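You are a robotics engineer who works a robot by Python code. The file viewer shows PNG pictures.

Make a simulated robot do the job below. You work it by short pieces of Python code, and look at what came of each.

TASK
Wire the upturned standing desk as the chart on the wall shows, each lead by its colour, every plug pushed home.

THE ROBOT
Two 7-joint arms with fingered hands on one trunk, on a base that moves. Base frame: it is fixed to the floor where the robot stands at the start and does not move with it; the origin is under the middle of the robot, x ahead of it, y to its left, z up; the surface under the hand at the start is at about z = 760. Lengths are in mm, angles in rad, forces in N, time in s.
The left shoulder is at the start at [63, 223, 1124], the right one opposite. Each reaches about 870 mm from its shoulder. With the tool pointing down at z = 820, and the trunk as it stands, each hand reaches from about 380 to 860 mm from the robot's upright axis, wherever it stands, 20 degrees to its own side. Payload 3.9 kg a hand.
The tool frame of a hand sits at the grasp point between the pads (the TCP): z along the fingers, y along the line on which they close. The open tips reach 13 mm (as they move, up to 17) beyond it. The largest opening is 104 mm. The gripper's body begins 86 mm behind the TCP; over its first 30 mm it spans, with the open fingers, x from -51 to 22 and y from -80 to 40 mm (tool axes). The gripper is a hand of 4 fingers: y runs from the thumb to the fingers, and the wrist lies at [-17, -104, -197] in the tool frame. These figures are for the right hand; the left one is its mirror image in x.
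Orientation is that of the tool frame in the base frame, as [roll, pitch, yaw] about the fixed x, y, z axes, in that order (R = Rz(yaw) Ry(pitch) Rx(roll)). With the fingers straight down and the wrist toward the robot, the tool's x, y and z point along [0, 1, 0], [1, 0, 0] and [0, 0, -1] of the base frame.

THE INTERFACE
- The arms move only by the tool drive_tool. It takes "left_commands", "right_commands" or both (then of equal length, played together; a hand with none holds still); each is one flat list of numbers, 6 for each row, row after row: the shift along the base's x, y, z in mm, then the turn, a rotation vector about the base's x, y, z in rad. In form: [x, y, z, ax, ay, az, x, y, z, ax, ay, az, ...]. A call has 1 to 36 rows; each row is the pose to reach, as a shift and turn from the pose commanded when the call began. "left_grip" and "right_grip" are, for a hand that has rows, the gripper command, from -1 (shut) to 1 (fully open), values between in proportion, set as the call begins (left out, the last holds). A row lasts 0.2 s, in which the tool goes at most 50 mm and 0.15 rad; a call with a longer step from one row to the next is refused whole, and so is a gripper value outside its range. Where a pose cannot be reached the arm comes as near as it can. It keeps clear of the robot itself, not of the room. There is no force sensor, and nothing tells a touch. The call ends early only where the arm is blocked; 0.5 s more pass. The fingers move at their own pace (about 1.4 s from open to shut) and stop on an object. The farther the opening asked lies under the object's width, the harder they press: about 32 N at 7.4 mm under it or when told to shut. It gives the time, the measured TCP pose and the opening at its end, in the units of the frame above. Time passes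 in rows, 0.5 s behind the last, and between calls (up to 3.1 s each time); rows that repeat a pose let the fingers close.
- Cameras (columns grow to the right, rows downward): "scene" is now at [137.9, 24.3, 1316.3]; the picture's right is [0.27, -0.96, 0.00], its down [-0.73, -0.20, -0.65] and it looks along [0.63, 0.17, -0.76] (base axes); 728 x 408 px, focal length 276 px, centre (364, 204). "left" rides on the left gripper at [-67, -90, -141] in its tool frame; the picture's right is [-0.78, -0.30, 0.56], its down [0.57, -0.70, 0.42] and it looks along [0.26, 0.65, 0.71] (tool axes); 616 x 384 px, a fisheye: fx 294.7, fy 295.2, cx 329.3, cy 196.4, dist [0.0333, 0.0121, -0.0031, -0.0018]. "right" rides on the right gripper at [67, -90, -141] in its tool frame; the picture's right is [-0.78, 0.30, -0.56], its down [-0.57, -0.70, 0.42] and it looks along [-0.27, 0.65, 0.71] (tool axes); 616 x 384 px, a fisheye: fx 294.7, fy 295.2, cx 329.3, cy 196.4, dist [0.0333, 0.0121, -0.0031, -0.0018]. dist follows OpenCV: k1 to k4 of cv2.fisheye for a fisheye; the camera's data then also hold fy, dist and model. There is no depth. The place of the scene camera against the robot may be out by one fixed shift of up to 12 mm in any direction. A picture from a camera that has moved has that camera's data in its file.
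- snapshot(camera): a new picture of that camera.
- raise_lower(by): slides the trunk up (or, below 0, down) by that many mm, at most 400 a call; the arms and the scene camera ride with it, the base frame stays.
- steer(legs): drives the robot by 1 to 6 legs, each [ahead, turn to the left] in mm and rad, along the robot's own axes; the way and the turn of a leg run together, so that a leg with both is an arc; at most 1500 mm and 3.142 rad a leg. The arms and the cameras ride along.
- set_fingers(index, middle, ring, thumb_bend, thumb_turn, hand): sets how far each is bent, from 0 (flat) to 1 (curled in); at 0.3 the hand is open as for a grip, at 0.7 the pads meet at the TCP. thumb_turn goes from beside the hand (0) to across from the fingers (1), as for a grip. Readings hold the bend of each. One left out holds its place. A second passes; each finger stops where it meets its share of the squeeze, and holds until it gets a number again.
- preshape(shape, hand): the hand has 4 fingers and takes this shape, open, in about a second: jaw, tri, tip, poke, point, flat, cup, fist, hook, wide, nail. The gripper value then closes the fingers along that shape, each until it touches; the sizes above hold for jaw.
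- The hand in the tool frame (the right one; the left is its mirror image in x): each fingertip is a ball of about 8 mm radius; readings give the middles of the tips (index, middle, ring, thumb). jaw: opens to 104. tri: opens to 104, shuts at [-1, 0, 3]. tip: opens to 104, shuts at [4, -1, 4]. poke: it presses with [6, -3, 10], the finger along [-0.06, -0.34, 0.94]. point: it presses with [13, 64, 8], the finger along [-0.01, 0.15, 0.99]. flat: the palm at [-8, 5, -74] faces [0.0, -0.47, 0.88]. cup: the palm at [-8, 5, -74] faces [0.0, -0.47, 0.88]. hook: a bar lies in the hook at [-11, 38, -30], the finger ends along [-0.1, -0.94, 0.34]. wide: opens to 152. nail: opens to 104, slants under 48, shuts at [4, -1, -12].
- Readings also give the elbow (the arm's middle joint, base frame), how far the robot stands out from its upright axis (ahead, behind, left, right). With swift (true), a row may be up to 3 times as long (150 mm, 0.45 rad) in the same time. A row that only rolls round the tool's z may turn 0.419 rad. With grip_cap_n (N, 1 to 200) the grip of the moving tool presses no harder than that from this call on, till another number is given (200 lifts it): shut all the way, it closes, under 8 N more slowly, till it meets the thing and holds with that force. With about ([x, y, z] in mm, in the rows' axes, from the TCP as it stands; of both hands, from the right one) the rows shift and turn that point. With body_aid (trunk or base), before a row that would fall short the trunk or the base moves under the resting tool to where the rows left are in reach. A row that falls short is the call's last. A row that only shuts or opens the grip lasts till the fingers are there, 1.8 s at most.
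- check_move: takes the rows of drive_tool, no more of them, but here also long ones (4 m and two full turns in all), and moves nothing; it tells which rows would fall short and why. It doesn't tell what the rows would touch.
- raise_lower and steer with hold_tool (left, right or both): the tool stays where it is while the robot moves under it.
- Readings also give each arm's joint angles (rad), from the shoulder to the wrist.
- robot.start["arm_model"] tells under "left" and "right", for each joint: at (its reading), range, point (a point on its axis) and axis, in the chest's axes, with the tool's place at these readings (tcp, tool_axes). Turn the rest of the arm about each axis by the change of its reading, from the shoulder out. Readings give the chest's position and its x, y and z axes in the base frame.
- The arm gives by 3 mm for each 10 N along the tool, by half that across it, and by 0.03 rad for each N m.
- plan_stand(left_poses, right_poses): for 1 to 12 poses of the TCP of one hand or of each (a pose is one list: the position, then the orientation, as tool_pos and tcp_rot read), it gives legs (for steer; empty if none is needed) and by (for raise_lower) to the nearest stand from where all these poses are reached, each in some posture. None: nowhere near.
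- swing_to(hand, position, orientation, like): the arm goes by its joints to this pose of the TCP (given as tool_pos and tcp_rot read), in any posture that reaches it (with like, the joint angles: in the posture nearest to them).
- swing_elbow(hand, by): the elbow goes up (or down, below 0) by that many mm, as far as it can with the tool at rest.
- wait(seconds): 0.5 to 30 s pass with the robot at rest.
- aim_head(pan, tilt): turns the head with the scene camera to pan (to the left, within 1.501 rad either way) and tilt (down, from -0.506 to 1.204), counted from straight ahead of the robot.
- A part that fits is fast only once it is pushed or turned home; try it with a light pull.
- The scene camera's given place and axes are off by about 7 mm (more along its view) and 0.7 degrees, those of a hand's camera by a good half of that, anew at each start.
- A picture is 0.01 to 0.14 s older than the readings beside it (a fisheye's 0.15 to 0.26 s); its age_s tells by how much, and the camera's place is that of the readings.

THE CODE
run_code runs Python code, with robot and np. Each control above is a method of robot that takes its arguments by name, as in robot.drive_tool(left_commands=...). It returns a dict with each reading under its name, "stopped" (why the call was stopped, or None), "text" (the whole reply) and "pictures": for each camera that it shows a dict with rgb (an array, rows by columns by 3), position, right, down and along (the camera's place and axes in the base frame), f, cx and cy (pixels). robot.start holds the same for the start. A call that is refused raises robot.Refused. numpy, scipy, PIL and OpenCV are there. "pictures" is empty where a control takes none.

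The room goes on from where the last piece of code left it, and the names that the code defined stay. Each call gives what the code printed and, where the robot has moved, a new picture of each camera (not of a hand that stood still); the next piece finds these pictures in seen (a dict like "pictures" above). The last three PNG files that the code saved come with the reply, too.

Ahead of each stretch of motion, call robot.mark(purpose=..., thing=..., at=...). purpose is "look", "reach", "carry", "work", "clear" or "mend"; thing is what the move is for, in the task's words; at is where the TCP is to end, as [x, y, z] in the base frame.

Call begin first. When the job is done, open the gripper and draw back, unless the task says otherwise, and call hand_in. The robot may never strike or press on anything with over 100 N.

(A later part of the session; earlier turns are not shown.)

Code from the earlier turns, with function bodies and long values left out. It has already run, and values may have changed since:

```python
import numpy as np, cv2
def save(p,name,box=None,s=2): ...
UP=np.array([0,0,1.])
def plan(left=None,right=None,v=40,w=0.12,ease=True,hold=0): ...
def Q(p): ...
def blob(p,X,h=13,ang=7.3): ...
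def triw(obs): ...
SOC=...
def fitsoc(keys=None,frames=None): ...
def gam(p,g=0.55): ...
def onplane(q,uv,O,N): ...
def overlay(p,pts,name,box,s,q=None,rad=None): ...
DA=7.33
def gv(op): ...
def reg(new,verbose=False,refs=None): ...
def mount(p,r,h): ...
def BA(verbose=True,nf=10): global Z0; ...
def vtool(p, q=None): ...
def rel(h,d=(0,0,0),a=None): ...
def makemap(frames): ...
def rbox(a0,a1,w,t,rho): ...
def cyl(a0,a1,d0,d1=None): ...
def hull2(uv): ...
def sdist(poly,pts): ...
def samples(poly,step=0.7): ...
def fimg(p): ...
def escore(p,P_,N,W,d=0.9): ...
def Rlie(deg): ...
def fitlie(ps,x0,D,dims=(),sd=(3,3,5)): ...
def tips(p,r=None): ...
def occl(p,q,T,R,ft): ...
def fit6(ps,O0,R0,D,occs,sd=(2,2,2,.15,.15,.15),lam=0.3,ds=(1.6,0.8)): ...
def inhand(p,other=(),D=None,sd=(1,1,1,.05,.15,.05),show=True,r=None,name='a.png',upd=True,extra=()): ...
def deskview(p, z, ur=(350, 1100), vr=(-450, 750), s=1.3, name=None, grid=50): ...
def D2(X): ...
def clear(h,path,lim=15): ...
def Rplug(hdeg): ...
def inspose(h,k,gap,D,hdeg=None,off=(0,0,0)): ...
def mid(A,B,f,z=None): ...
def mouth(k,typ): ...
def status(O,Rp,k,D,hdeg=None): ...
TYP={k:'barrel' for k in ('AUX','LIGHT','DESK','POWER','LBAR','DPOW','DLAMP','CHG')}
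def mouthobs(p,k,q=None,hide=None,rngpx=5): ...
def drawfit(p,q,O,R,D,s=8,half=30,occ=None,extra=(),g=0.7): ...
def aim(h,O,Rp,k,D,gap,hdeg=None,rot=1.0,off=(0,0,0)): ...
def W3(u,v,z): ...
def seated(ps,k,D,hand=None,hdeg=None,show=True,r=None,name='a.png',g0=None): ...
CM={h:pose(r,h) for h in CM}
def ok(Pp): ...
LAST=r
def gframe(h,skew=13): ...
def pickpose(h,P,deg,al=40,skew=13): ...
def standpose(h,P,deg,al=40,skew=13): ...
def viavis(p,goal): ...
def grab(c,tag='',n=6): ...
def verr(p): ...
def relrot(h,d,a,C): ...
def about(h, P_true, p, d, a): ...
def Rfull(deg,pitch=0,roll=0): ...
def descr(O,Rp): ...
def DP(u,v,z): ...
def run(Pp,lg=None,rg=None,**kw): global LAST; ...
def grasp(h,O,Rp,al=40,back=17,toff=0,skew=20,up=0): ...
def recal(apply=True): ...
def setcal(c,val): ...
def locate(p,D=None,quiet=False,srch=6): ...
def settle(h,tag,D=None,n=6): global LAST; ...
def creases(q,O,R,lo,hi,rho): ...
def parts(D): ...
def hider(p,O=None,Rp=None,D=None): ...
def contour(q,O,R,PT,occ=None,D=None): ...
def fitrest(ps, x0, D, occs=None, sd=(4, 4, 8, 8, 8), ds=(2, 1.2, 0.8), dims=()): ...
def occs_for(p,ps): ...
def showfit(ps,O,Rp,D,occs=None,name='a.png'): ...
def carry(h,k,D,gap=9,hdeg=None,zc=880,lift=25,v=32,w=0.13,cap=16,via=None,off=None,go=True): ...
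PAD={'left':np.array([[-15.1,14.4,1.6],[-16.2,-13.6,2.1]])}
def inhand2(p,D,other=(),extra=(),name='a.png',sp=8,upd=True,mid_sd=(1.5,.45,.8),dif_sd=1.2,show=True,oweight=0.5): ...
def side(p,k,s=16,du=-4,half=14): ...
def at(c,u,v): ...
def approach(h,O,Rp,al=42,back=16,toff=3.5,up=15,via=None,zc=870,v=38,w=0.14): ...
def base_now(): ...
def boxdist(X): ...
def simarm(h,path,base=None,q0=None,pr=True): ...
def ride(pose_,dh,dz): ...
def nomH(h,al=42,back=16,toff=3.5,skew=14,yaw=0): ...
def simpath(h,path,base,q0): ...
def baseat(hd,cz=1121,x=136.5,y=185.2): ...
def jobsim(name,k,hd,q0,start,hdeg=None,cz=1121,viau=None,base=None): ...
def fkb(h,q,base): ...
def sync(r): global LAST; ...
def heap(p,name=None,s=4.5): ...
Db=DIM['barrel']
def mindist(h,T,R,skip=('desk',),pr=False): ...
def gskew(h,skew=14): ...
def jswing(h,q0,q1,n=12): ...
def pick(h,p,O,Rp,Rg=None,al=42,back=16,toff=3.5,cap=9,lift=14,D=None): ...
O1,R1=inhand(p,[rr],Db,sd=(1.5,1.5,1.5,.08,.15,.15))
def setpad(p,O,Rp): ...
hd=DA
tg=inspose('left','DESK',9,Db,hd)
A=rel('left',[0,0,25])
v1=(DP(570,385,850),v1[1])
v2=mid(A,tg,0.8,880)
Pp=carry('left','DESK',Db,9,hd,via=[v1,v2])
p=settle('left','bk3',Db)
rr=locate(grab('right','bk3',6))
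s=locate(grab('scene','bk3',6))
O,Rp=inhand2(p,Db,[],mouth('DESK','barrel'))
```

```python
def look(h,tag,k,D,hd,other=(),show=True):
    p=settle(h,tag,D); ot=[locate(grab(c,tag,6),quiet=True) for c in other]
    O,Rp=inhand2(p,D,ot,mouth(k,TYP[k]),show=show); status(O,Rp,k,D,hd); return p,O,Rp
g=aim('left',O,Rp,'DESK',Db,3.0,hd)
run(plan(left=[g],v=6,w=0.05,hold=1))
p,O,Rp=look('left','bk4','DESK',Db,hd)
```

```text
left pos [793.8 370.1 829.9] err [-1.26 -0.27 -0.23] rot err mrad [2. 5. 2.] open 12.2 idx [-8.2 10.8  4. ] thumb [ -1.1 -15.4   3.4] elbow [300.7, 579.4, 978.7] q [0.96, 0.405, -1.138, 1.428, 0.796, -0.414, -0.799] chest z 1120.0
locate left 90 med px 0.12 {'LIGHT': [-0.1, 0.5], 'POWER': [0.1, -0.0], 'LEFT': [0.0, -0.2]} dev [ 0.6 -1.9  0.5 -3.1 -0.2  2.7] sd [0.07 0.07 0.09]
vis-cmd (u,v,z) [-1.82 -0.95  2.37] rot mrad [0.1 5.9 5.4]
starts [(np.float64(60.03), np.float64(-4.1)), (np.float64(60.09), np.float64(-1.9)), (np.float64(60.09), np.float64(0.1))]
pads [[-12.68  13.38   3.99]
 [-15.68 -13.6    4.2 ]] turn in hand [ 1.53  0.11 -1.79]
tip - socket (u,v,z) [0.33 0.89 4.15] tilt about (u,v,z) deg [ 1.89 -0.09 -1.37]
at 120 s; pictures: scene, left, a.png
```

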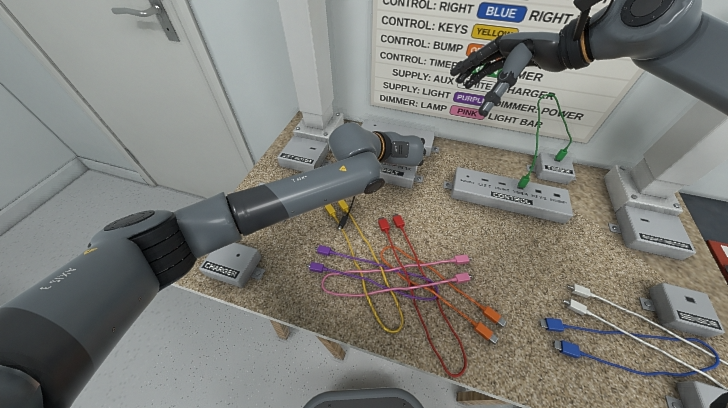

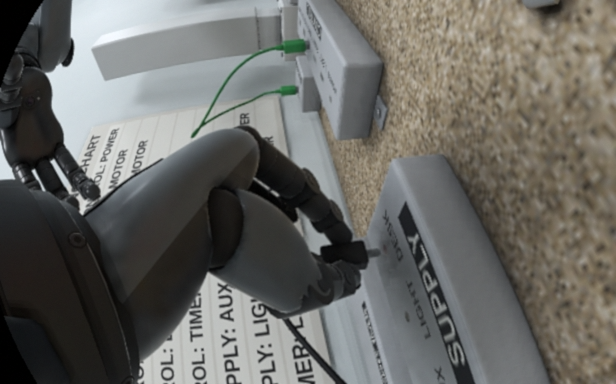

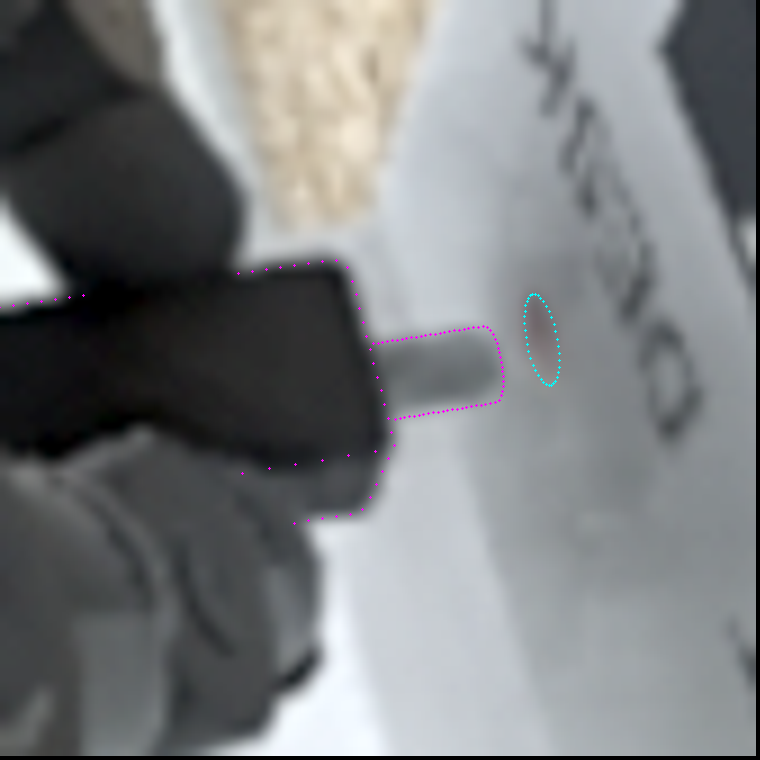

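```python
robot.mark(purpose='work',thing='black lead, push plug home in SUPPLY: DESK',at=[float(x) for x in CM['left'][0]-UP*14])
g=aim('left',O,Rp,'DESK',Db,1.5,hd,rot=0.5); g2=(g[0]-UP*6.5,g[1])
run(plan(left=[g,g2],v=2.5,w=0.03,hold=1,ease=False))
p=settle('left','bk5',Db); O,Rp,gap=seated([p],'DESK',Db,'left',hd); save(gam(p,0.6),'b.png',(250,170,450,330),6)
```

```text
left pos [793.8 368.7 823.5] err [-1.03 -1.17  2.5 ] rot err mrad [ 0. -2. -1.] open 11.4 idx [-8.2 10.8  4. ] thumb [  0.2 -15.4   3.2] elbow [300.1, 575.3, 975.0] q [0.935, 0.393, -1.131, 1.414, 0.773, -0.389, -0.794] chest z 1120.0
locate left 86 med px 0.16 {'LIGHT': [-0.2, 0.6], 'POWER': [-0.1, -0.2], 'LEFT': [-0.0, -0.3]} dev [-1.2 -2.6 -0.5  1.7 -1.2  0.9] sd [0.07 0.06 0.08]
vis-cmd (u,v,z) [-2.15 -2.08  4.3 ] rot mrad [ 1.6 -1.8  0.7]
DESK GAP body-box 8.11 offset [-0.04 -0.19] lean about u,v,z [ 3.08 -2.05  0.1 ] score 69
 pads [array([-11.85,  13.59,   3.79]), array([-14.98, -13.74,   2.77])]
at 121 s; pictures: scene, left, a.png, b.png
```

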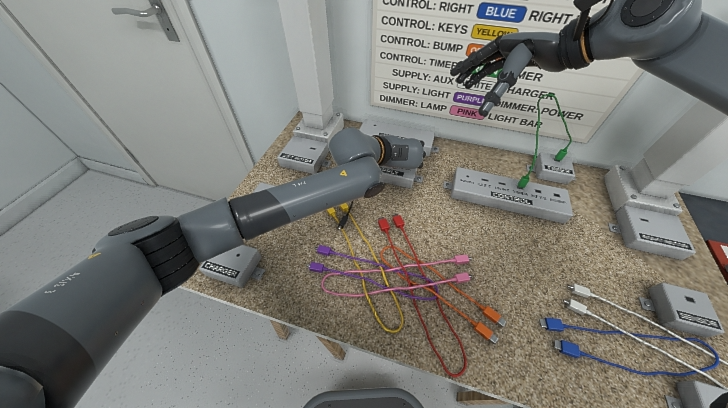

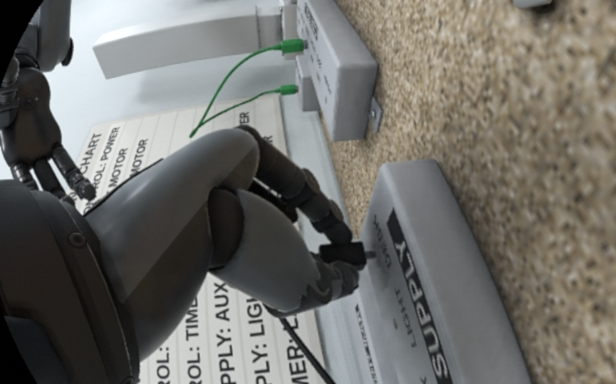

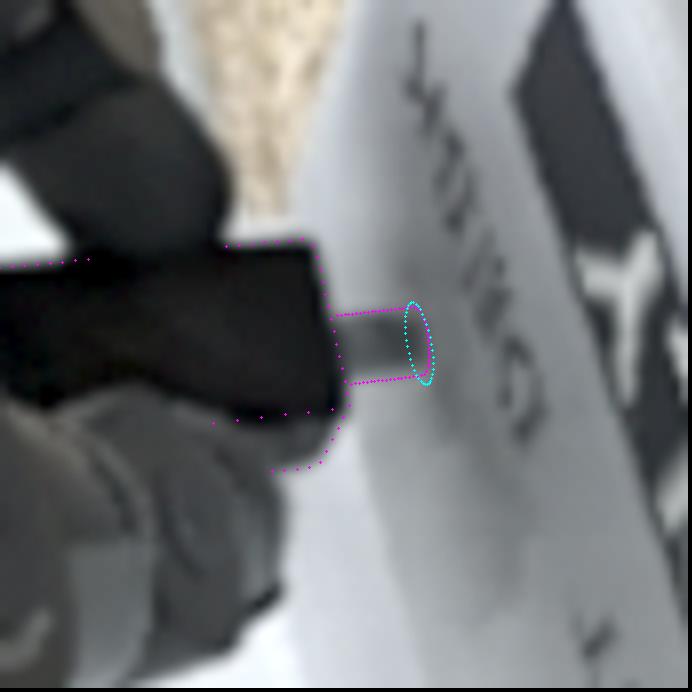

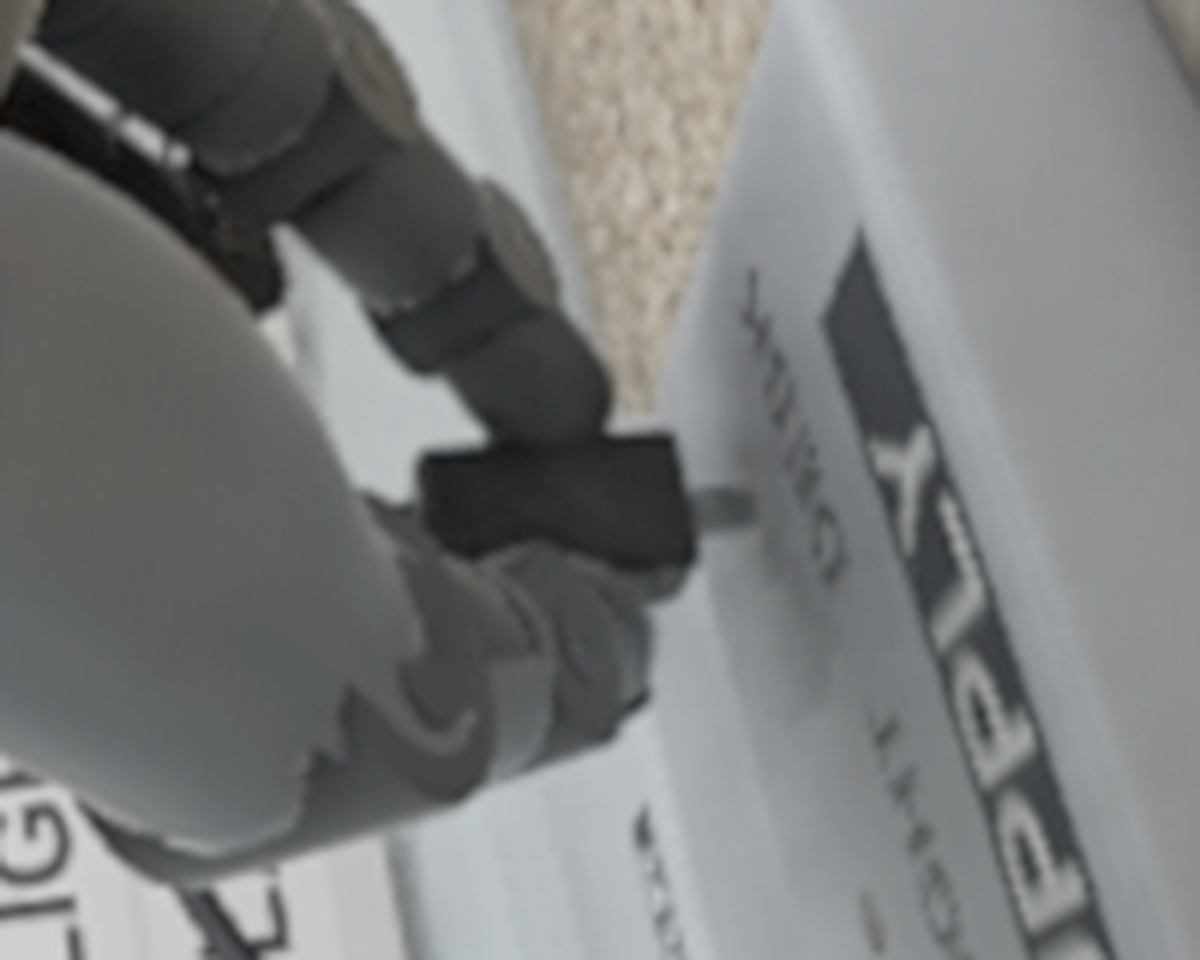

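```python
def push(h,p,k,dz,lean=(0,0),extra=(0,0),v=2.0):
    a=-np.radians(W3(lean[0],lean[1],0)); g=about(h,SOC[k],p,W3(extra[0],extra[1],0),a); g2=(g[0]-UP*dz+W3(0.1*dz,0,0),g[1])
    run(plan(**{h:[(g[0]-UP*0.5,g[1]),g2]},v=v,w=0.03,hold=1,ease=False))
push('left',p,'DESK',6,(3,-2),(0.3,0.5))
p=settle('left','bk6',Db); O,Rp,gap=seated([p],'DESK',Db,'left',hd); save(gam(p,0.6),'b.png',(250,170,450,330),6)
```

```text
left pos [795.3 369.5 820.2] err [-1.11 -2.5   4.94] rot err mrad [-5. -6. -6.] open 10.7 idx [-8.2 10.8  4. ] thumb [  1.2 -14.    2.9] elbow [305.1, 579.1, 975.9] q [0.956, 0.4, -1.134, 1.395, 0.911, -0.363, -0.848] chest z 1118.3
locate left 88 med px 0.13 {'LIGHT': [-0.2, 0.6], 'POWER': [-0.4, -0.3], 'LEFT': [-0.0, -0.2]} dev [-0.7 -1.5  0.6  1.1  0.7  2.7] sd [0.07 0.06 0.08]
vis-cmd (u,v,z) [-2.42 -2.92  7.5 ] rot mrad [-3.3 -4.2 -2.2]
DESK GAP body-box 6.49 offset [ 0.01 -0.14] lean about u,v,z [ 1.61 -0.42 -1.9 ] score 68
 pads [array([-11.12,  13.66,   2.64]), array([-14.56, -12.65,   1.85])]
at 123 s; pictures: scene, left, a.png, b.png
```

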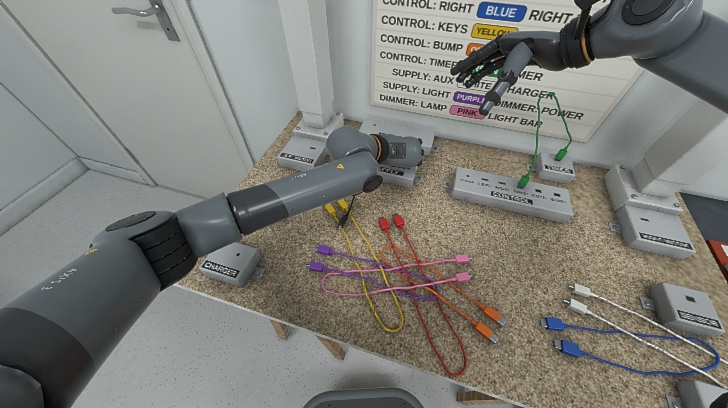

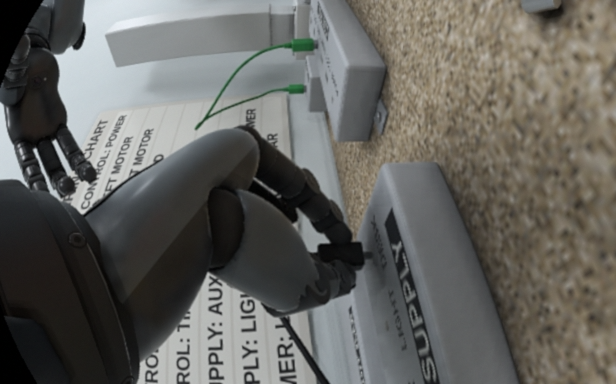

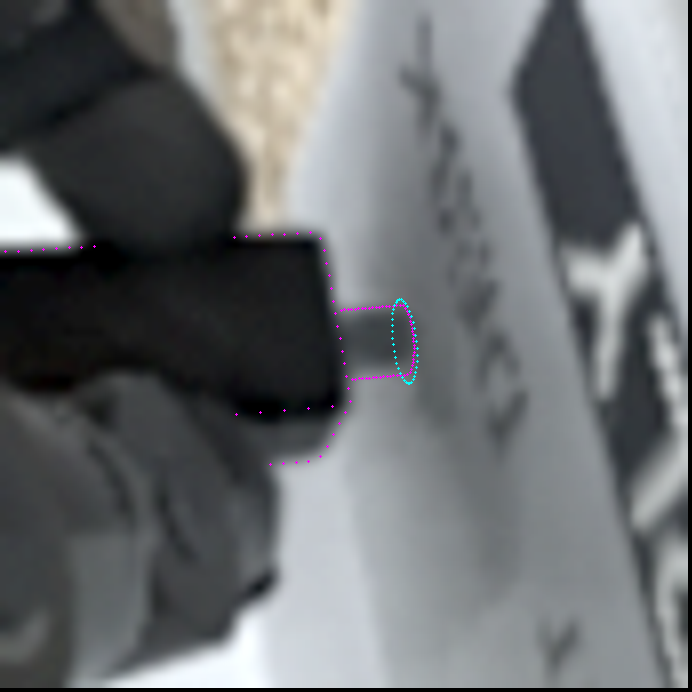

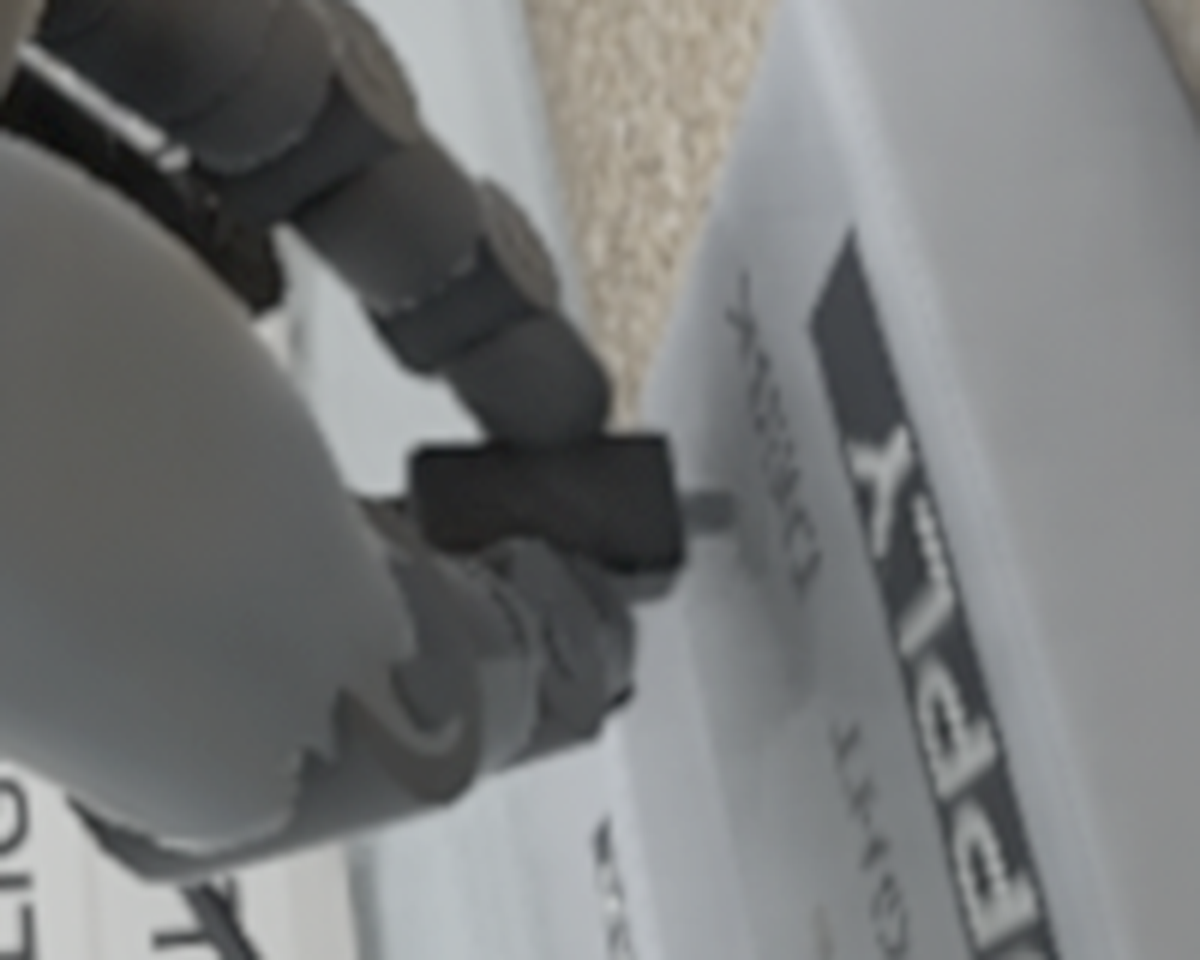

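```python
def force(p,base):
    T,R=vtool(p); d=T-p['cm'][0]-W3(*base); z=R[:,2]; F=(d-0.5*z*(z@d))/0.15; print('give',D2(d),'force on hand (u,v,z)',D2(F).round(0)); return D2(F)
B0=(-1.7,-1.0,2.2); force(p,B0)
t=tips(p,p['r']); Cp=(t[0]+t[3])/2
g=about('left',Cp,p,W3(-0.3,-1.2,0),W3(-np.radians(4),0,0)); g2=(g[0]-UP*3+W3(0.5,0,0),g[1])
run(plan(left=[g,g2],v=1.5,w=0.03,hold=1,ease=False),lg=-1,grip_cap_n=22)
p=settle('left','bk7',Db); force(p,B0); O,Rp,gap=seated([p],'DESK',Db,'left',hd); save(gam(p,0.6),'b.png',(250,170,450,330),6)
```

```text
give [-0.72 -1.92  5.3 ] force on hand (u,v,z) [  5. -13.  27.]
left pos [795.5 370.8 818.8] err [-1.22 -0.39  6.49] rot err mrad [-1. -7. -3.] open 9.4 idx [-8.2 10.8  4. ] thumb [  1.9 -14.1   3.4] elbow [303.0, 585.3, 978.1] q [0.96, 0.415, -1.145, 1.388, 1.004, -0.3, -0.885] chest z 1118.4
locate left 82 med px 0.11 {'POWER': [0.1, -0.3], 'LEFT': [0.2, 0.3]} dev [-0.8 -1.9  0.   0.8 -0.1  1.6] sd [0.07 0.06 0.08]
vis-cmd (u,v,z) [-2.44 -1.16  9.05] rot mrad [-1.  -5.1 -2.2]
give [-0.74 -0.16  6.85] force on hand (u,v,z) [ 8. -2. 35.]
DESK GAP body-box 5.20 offset [ 0.02 -0.17] lean about u,v,z [ 1.51  1.63 -2.36] score 66
 pads [array([-11.71,  13.24,   2.98]), array([-13.65, -13.53,   1.69])]
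at 124 s; pictures: scene, left, a.png, b.png
```

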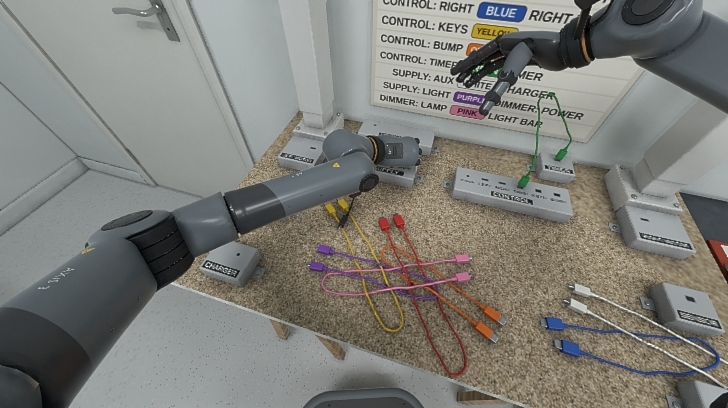

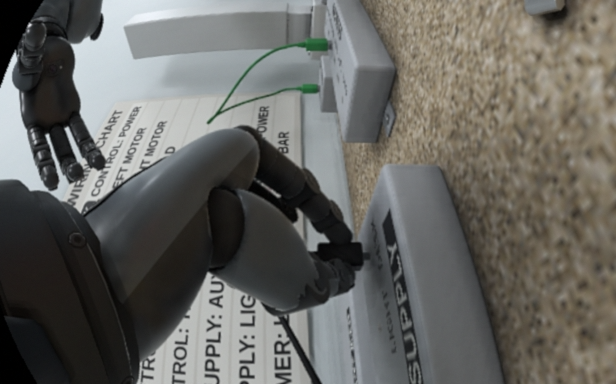

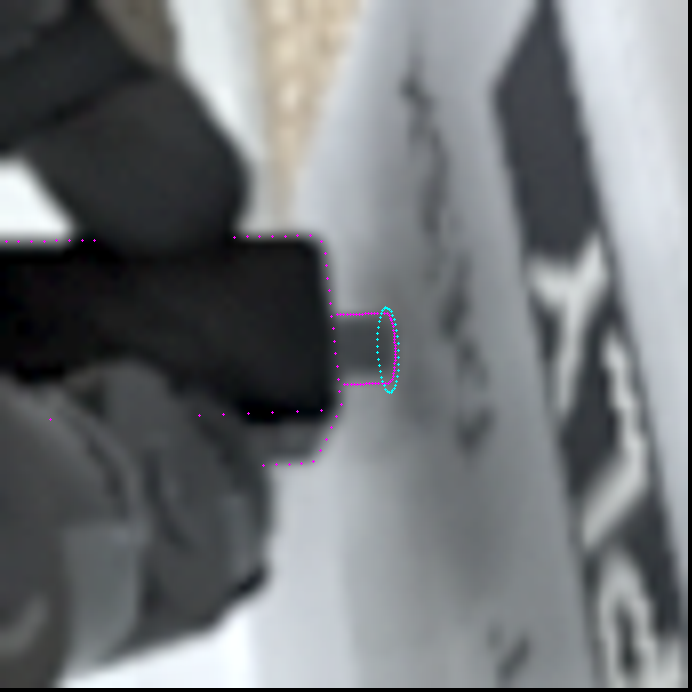

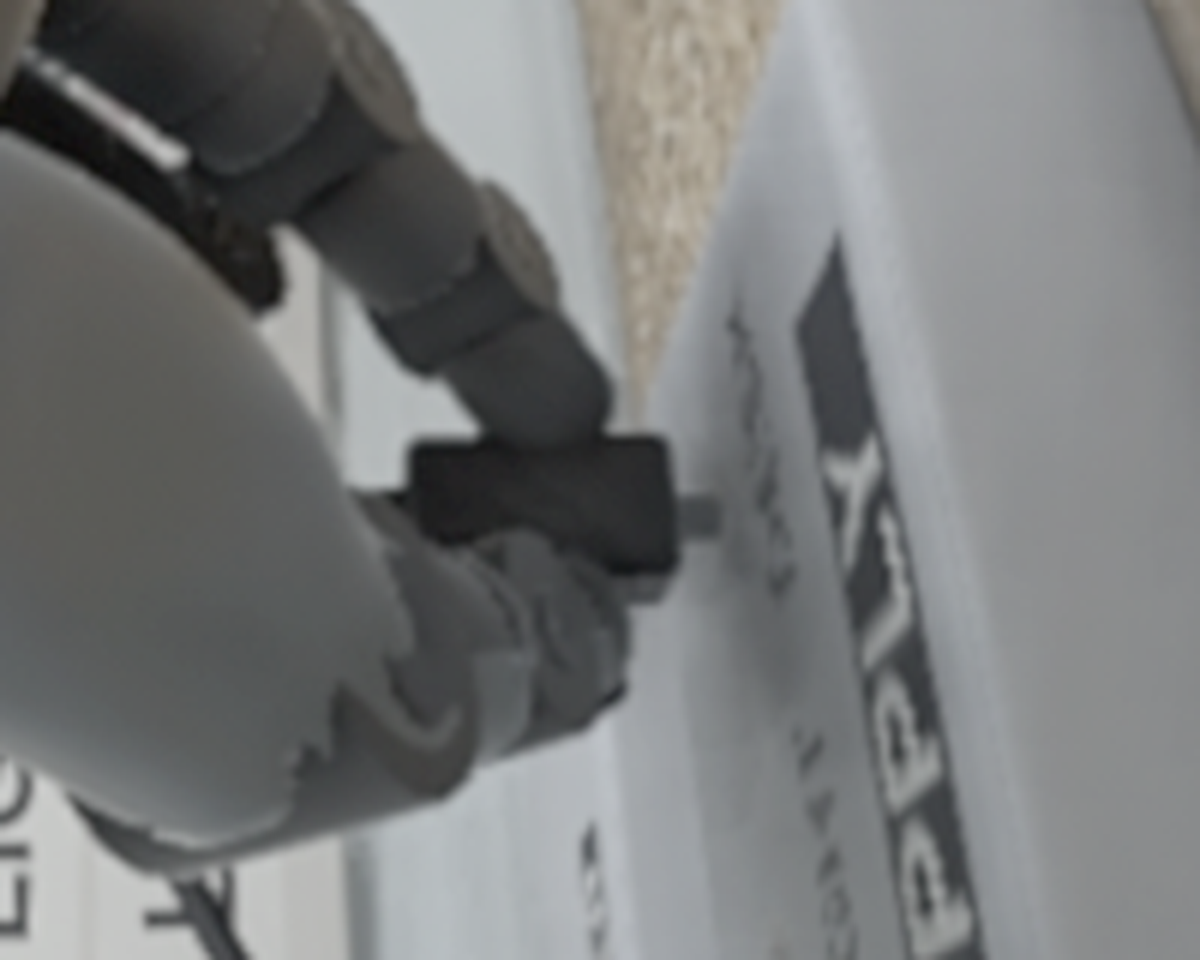

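```python
run(plan(left=[rel('left',W3(0.1,0,-2))],v=1.0,hold=1,ease=False))
p=settle('left','bk8',Db); force(p,B0); O,Rp,gap=seated([p],'DESK',Db,'left',hd); save(gam(p,0.6),'b.png',(250,170,450,330),6)
```

```text
left pos [795.3 370.8 818.6] err [-1.52 -0.41  8.29] rot err mrad [-0. -9. -4.] open 9.7 idx [-7.6 10.5  3.8] thumb [  0.5 -14.2   1.8] elbow [297.9, 582.8, 977.4] q [0.96, 0.412, -1.147, 1.382, 1.005, -0.297, -0.888] chest z 1118.4
locate left 83 med px 0.11 {'POWER': [-0.4, 0.3], 'LEFT': [0.1, -0.2]} dev [-0.6 -2.4  0.3  1.1 -0.1 -0.4] sd [0.07 0.06 0.08]
vis-cmd (u,v,z) [-2.39 -1.16 10.38] rot mrad [-0.3 -7.3 -2.3]
give [-0.69 -0.16  8.18] force on hand (u,v,z) [10. -2. 42.]
DESK GAP body-box 4.43 offset [ 0.02 -0.19] lean about u,v,z [ 1.83  3.   -3.86] score 67
 pads [array([-12.32,  12.74,   2.71]), array([-13.51, -13.25,   4.4 ])]
at 125 s; pictures: scene, a.png, b.png
```

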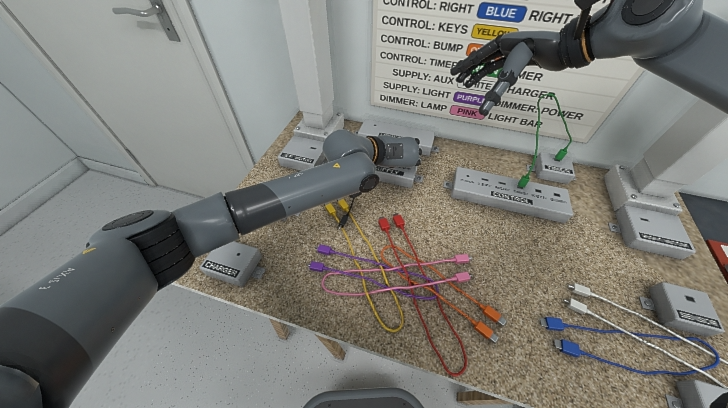

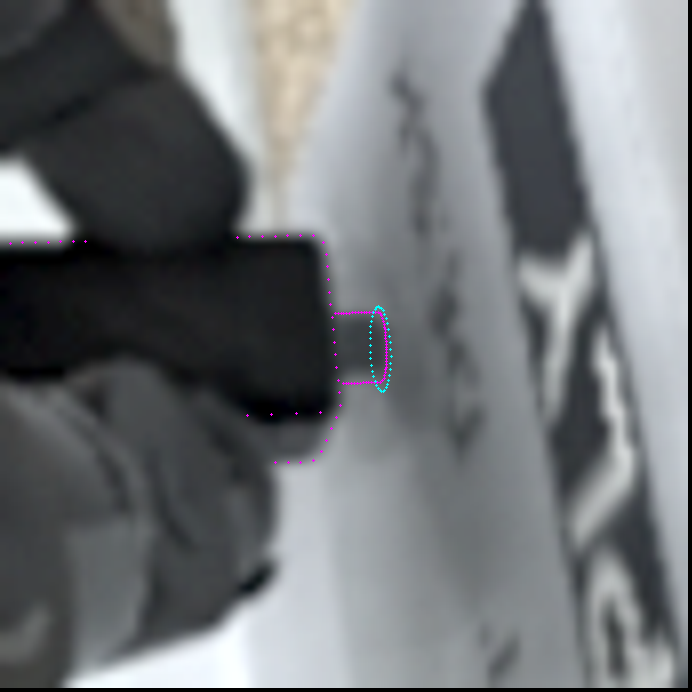

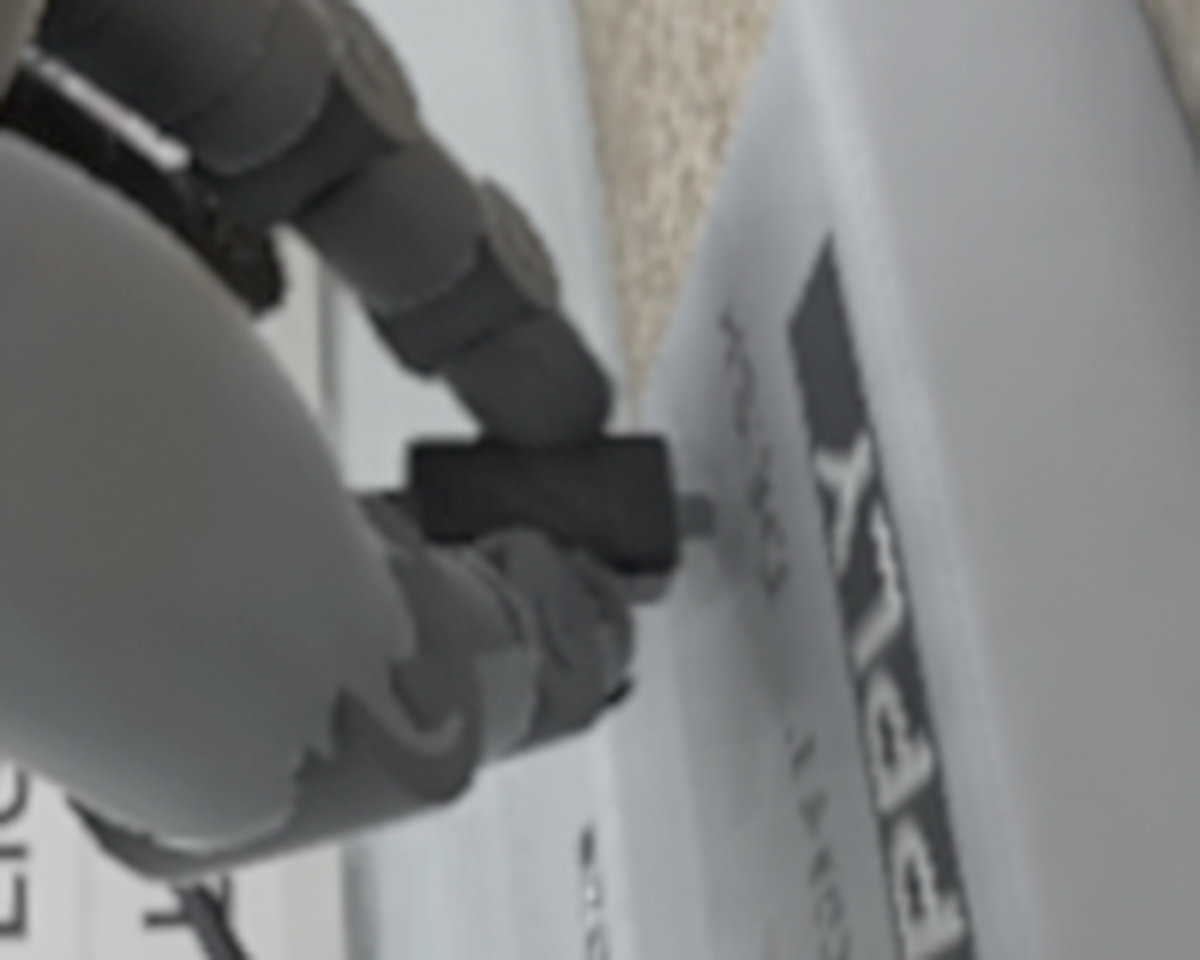

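```python
run(plan(left=[rel('left',W3(-1.5,0,9.5))],v=3.0,hold=1,ease=False))
p=settle('left','bk9',Db); force(p,B0); O,Rp,gap=seated([p],'DESK',Db,'left',hd); save(gam(p,0.6),'b.png',(250,170,450,330),6)
```

```text
left pos [795.8 372.8 820. ] err [0.47 1.79 0.19] rot err mrad [ 4.  1. -3.] open 9.4 idx [-7.6 10.5  3.8] thumb [ -2.1 -14.8   3.5] elbow [300.8, 584.9, 979.2] q [0.96, 0.421, -1.141, 1.396, 0.998, -0.314, -0.876] chest z 1117.2
locate left 81 med px 0.13 {'POWER': [0.1, -0.4], 'LEFT': [-0.1, -0.4]} dev [ 0.3 -0.5 -0.6  0.2  0.9  1.3] sd [0.08 0.06 0.08]
vis-cmd (u,v,z) [-0.98  0.22  2.26] rot mrad [ 3.3  1.7 -0.8]
give [0.72 1.22 0.06] force on hand (u,v,z) [4. 8. 1.]
DESK GAP body-box 3.97 offset [ 0.13 -0.  ] lean about u,v,z [-2.48  1.48 -0.78] score 68
 pads [array([-13.23,  12.67,   3.23]), array([-13.36, -13.21,   3.87])]
at 127 s; pictures: scene, a.png, b.png
```

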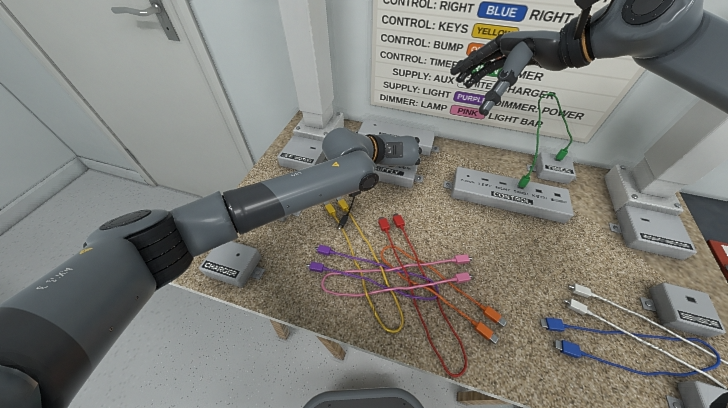

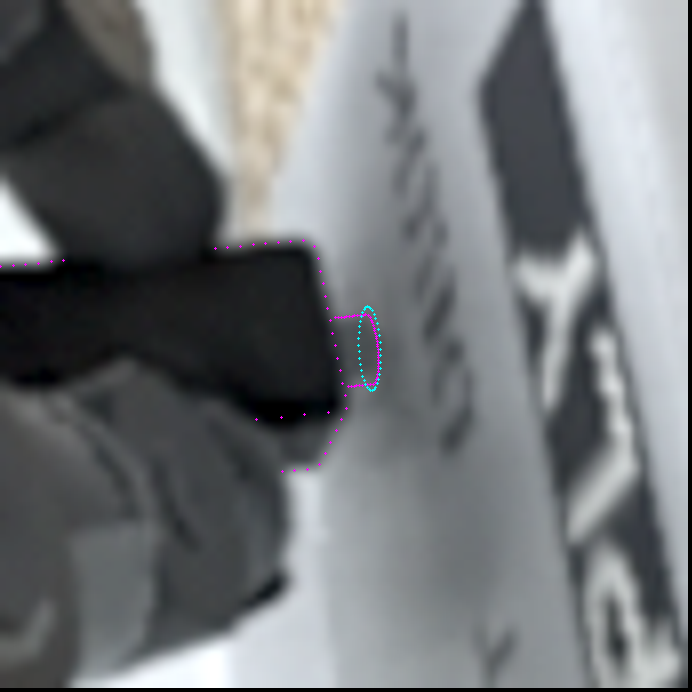

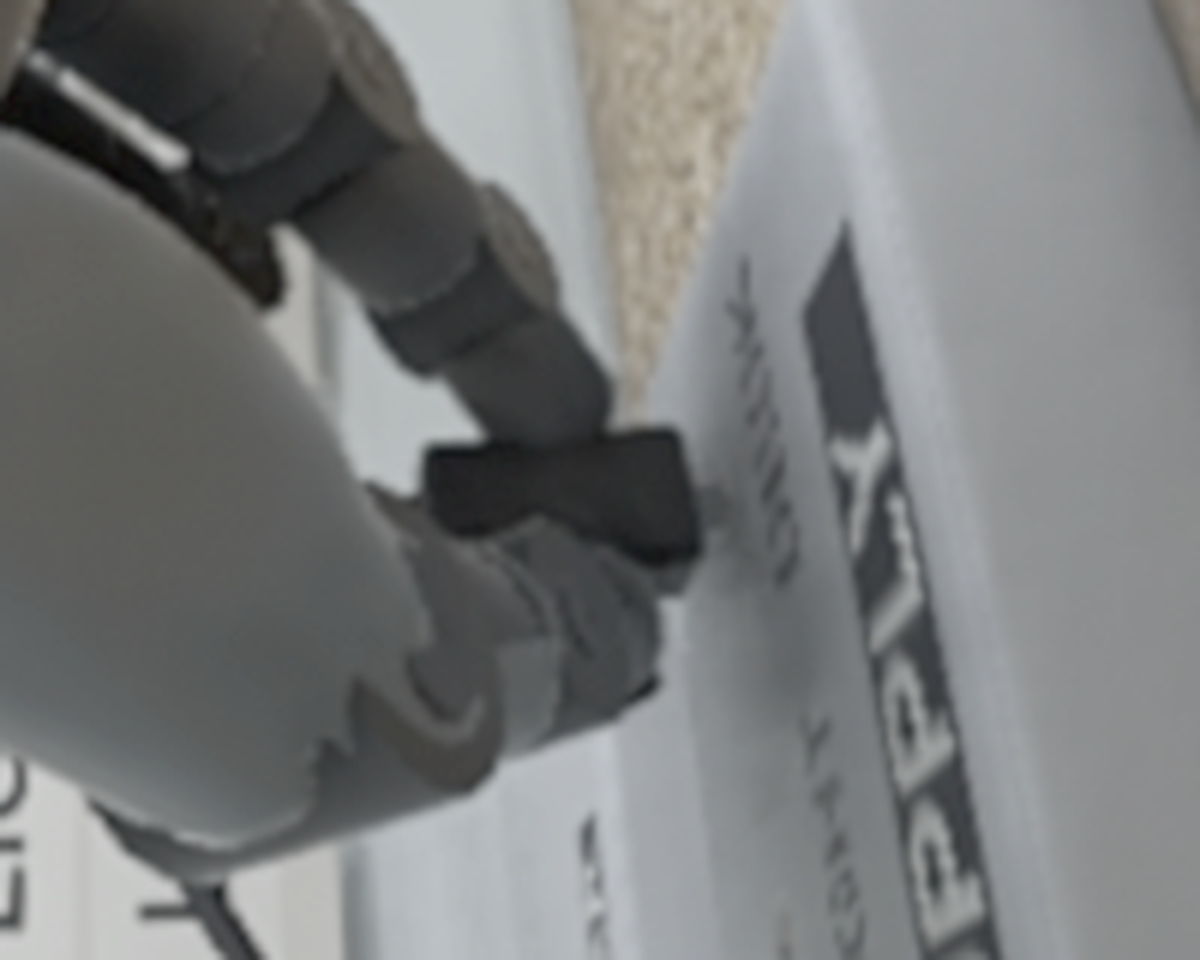

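```python
T0,R0=CM['left']; rows=[]
seq=[(0.9,0,-2.3),(1.9,0,-4.5),(3.2,0,-5),(3.6,0,-5.4),(2.2,0,-5.8),(0.9,0,-6.2),(2.4,1.2,-6.6),(2.6,1.2,-7.0),(2.7,-1.2,-7.4),(2.8,-1.2,-7.8),(3.2,0,-8.2),(3.2,0,-8.2)]
Pp={'left':[(T0+W3(*d),R0) for d in seq]}
run(Pp)
p=settle('left','bk10',Db); force(p,B0); O,Rp,gap=seated([p],'DESK',Db,'left',hd); save(gam(p,0.6),'b.png',(250,170,450,330),6)
```

```text
left pos [797.6 369.9 818.7] err [-0.9  -1.52  7.09] rot err mrad [ 2. -5. -5.] open 10.9 idx [-7.5 10.   2.6] thumb [  0.5 -14.9   2.3] elbow [302.6, 580.1, 981.2] q [0.969, 0.41, -1.152, 1.375, 1.014, -0.295, -0.89] chest z 1119.3
locate left 81 med px 0.12 {'POWER': [-0.1, -0.2], 'LEFT': [-0.1, 0.4]} dev [-1.1 -0.5  0.5  2.6  0.   1.3] sd [0.07 0.06 0.08]
vis-cmd (u,v,z) [-2.99 -1.65  8.88] rot mrad [ 1.7 -6.4 -2.7]
give [-1.29 -0.65  6.68] force on hand (u,v,z) [ 5. -5. 33.]
DESK GAP body-box 3.61 offset [ 0.06 -0.07] lean about u,v,z [-0.11  3.08 -2.21] score 65
 pads [array([-13.19,  13.28,   2.98]), array([-14.21, -12.86,   2.67])]
at 129 s; pictures: scene, a.png, b.png
```

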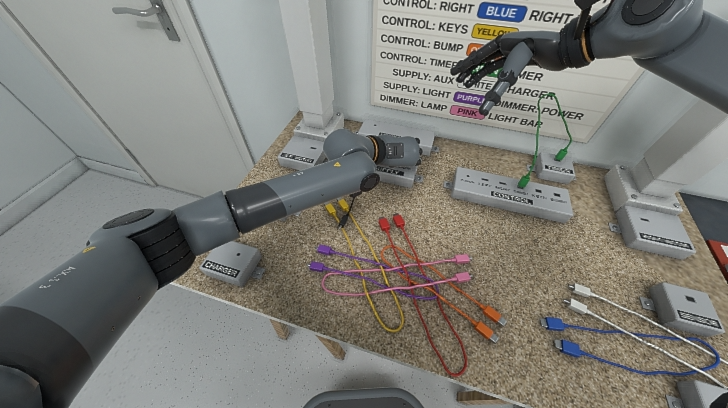

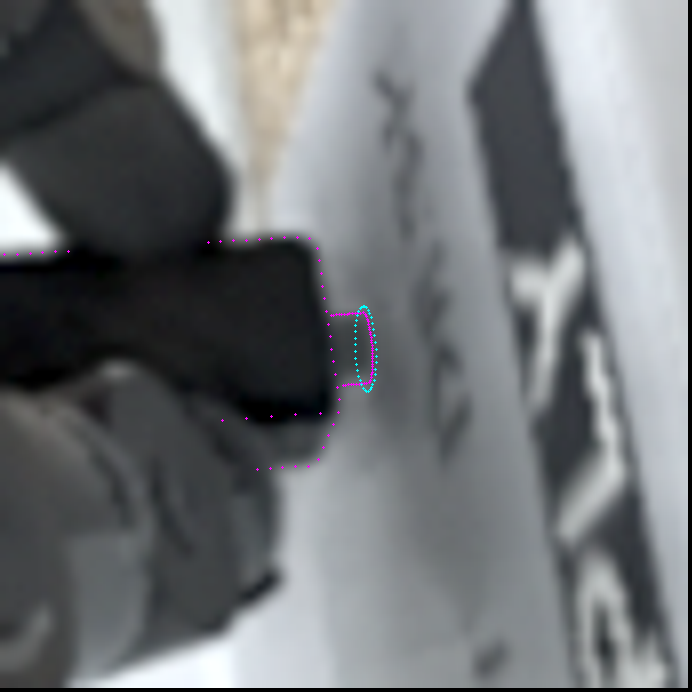

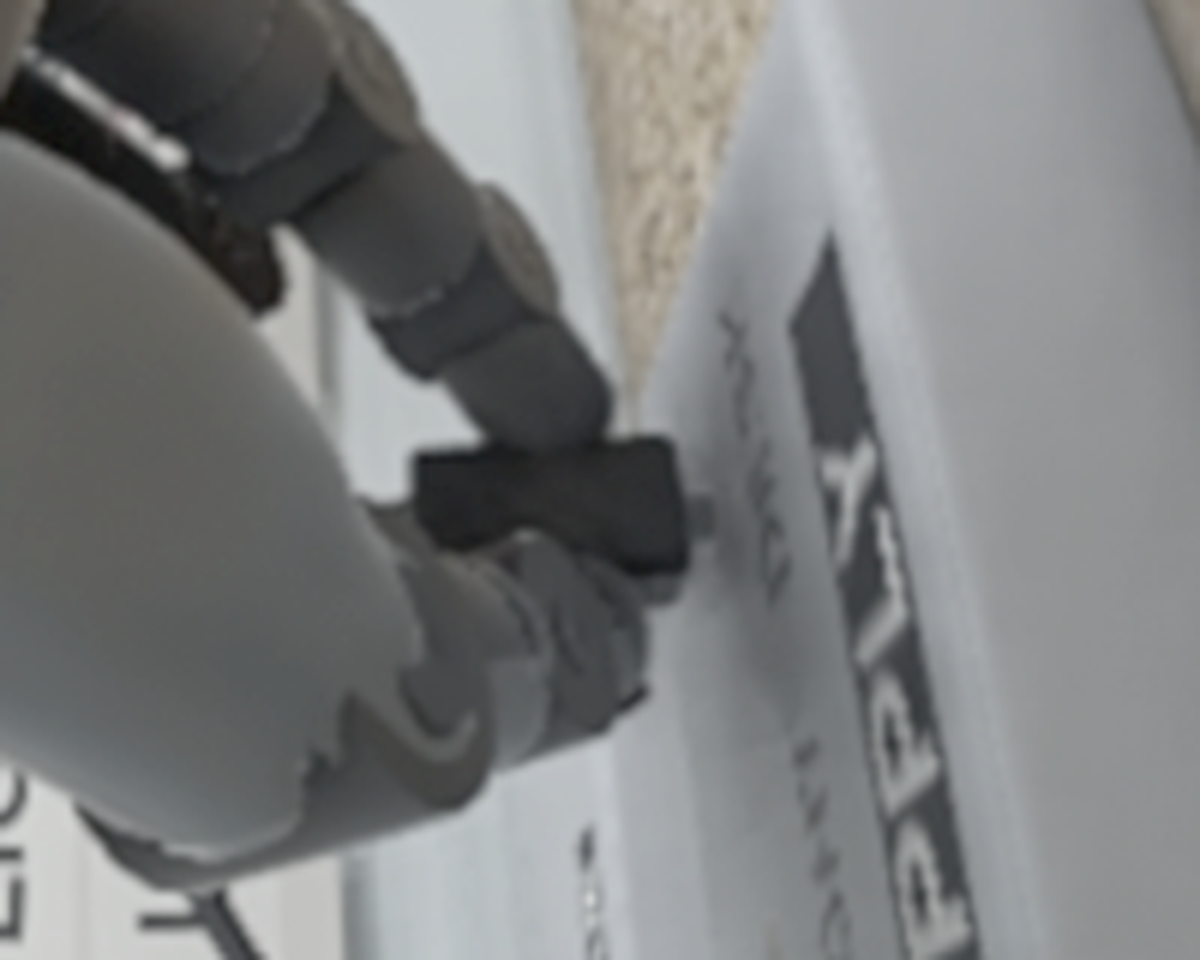

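```python
T0,R0=CM['left']
seq=[(-1.2,0,3.5),(-2.3,0,7),(-3.2,0,9.8),(-2.0,0,10.2),(-2.0,0,10.2),(-4.6,0,10.2),(-4.6,0,10.2),(-3.3,1.2,10.2),(-3.3,1.2,10.2),(-3.3,-1.2,10.2),(-3.3,-1.2,10.2),(-3.3,0,10.2),(-3.3,0,10.2)]
Pp={'left':[(T0+W3(*d),R0) for d in seq]}
run(Pp)
p=settle('left','bk11',Db); force(p,B0); O,Rp,gap=seated([p],'DESK',Db,'left',hd); save(gam(p,0.6),'b.png',(250,170,450,330),6)
```

```text
left pos [795.2 370.5 821.8] err [-0.03 -0.5  -0.01] rot err mrad [ 0.  2. -3.] open 9.3 idx [-8.   9.3  3.6] thumb [ -0.6 -15.7   2.9] elbow [300.3, 583.7, 978.6] q [0.958, 0.421, -1.14, 1.401, 0.991, -0.316, -0.869] chest z 1116.6
locate left 87 med px 0.12 {'POWER': [-0.2, 0.1], 'LEFT': [-0.0, -0.7]} dev [-0.2 -0.5  1.6  1.3  0.7  0.2] sd [0.07 0.06 0.08]
vis-cmd (u,v,z) [-0.94 -1.03  0.69] rot mrad [ 1.3  3.1 -2.2]
give [ 0.76 -0.03 -1.51] force on hand (u,v,z) [ 1. -0. -7.]
DESK GAP body-box 3.74 offset [ 0.05 -0.05] lean about u,v,z [-0.69  1.64 -0.76] score 64
 pads [array([-13.86,  12.28,   3.87]), array([-14.88, -13.78,   3.57])]
at 132 s; pictures: scene, a.png, b.png
```

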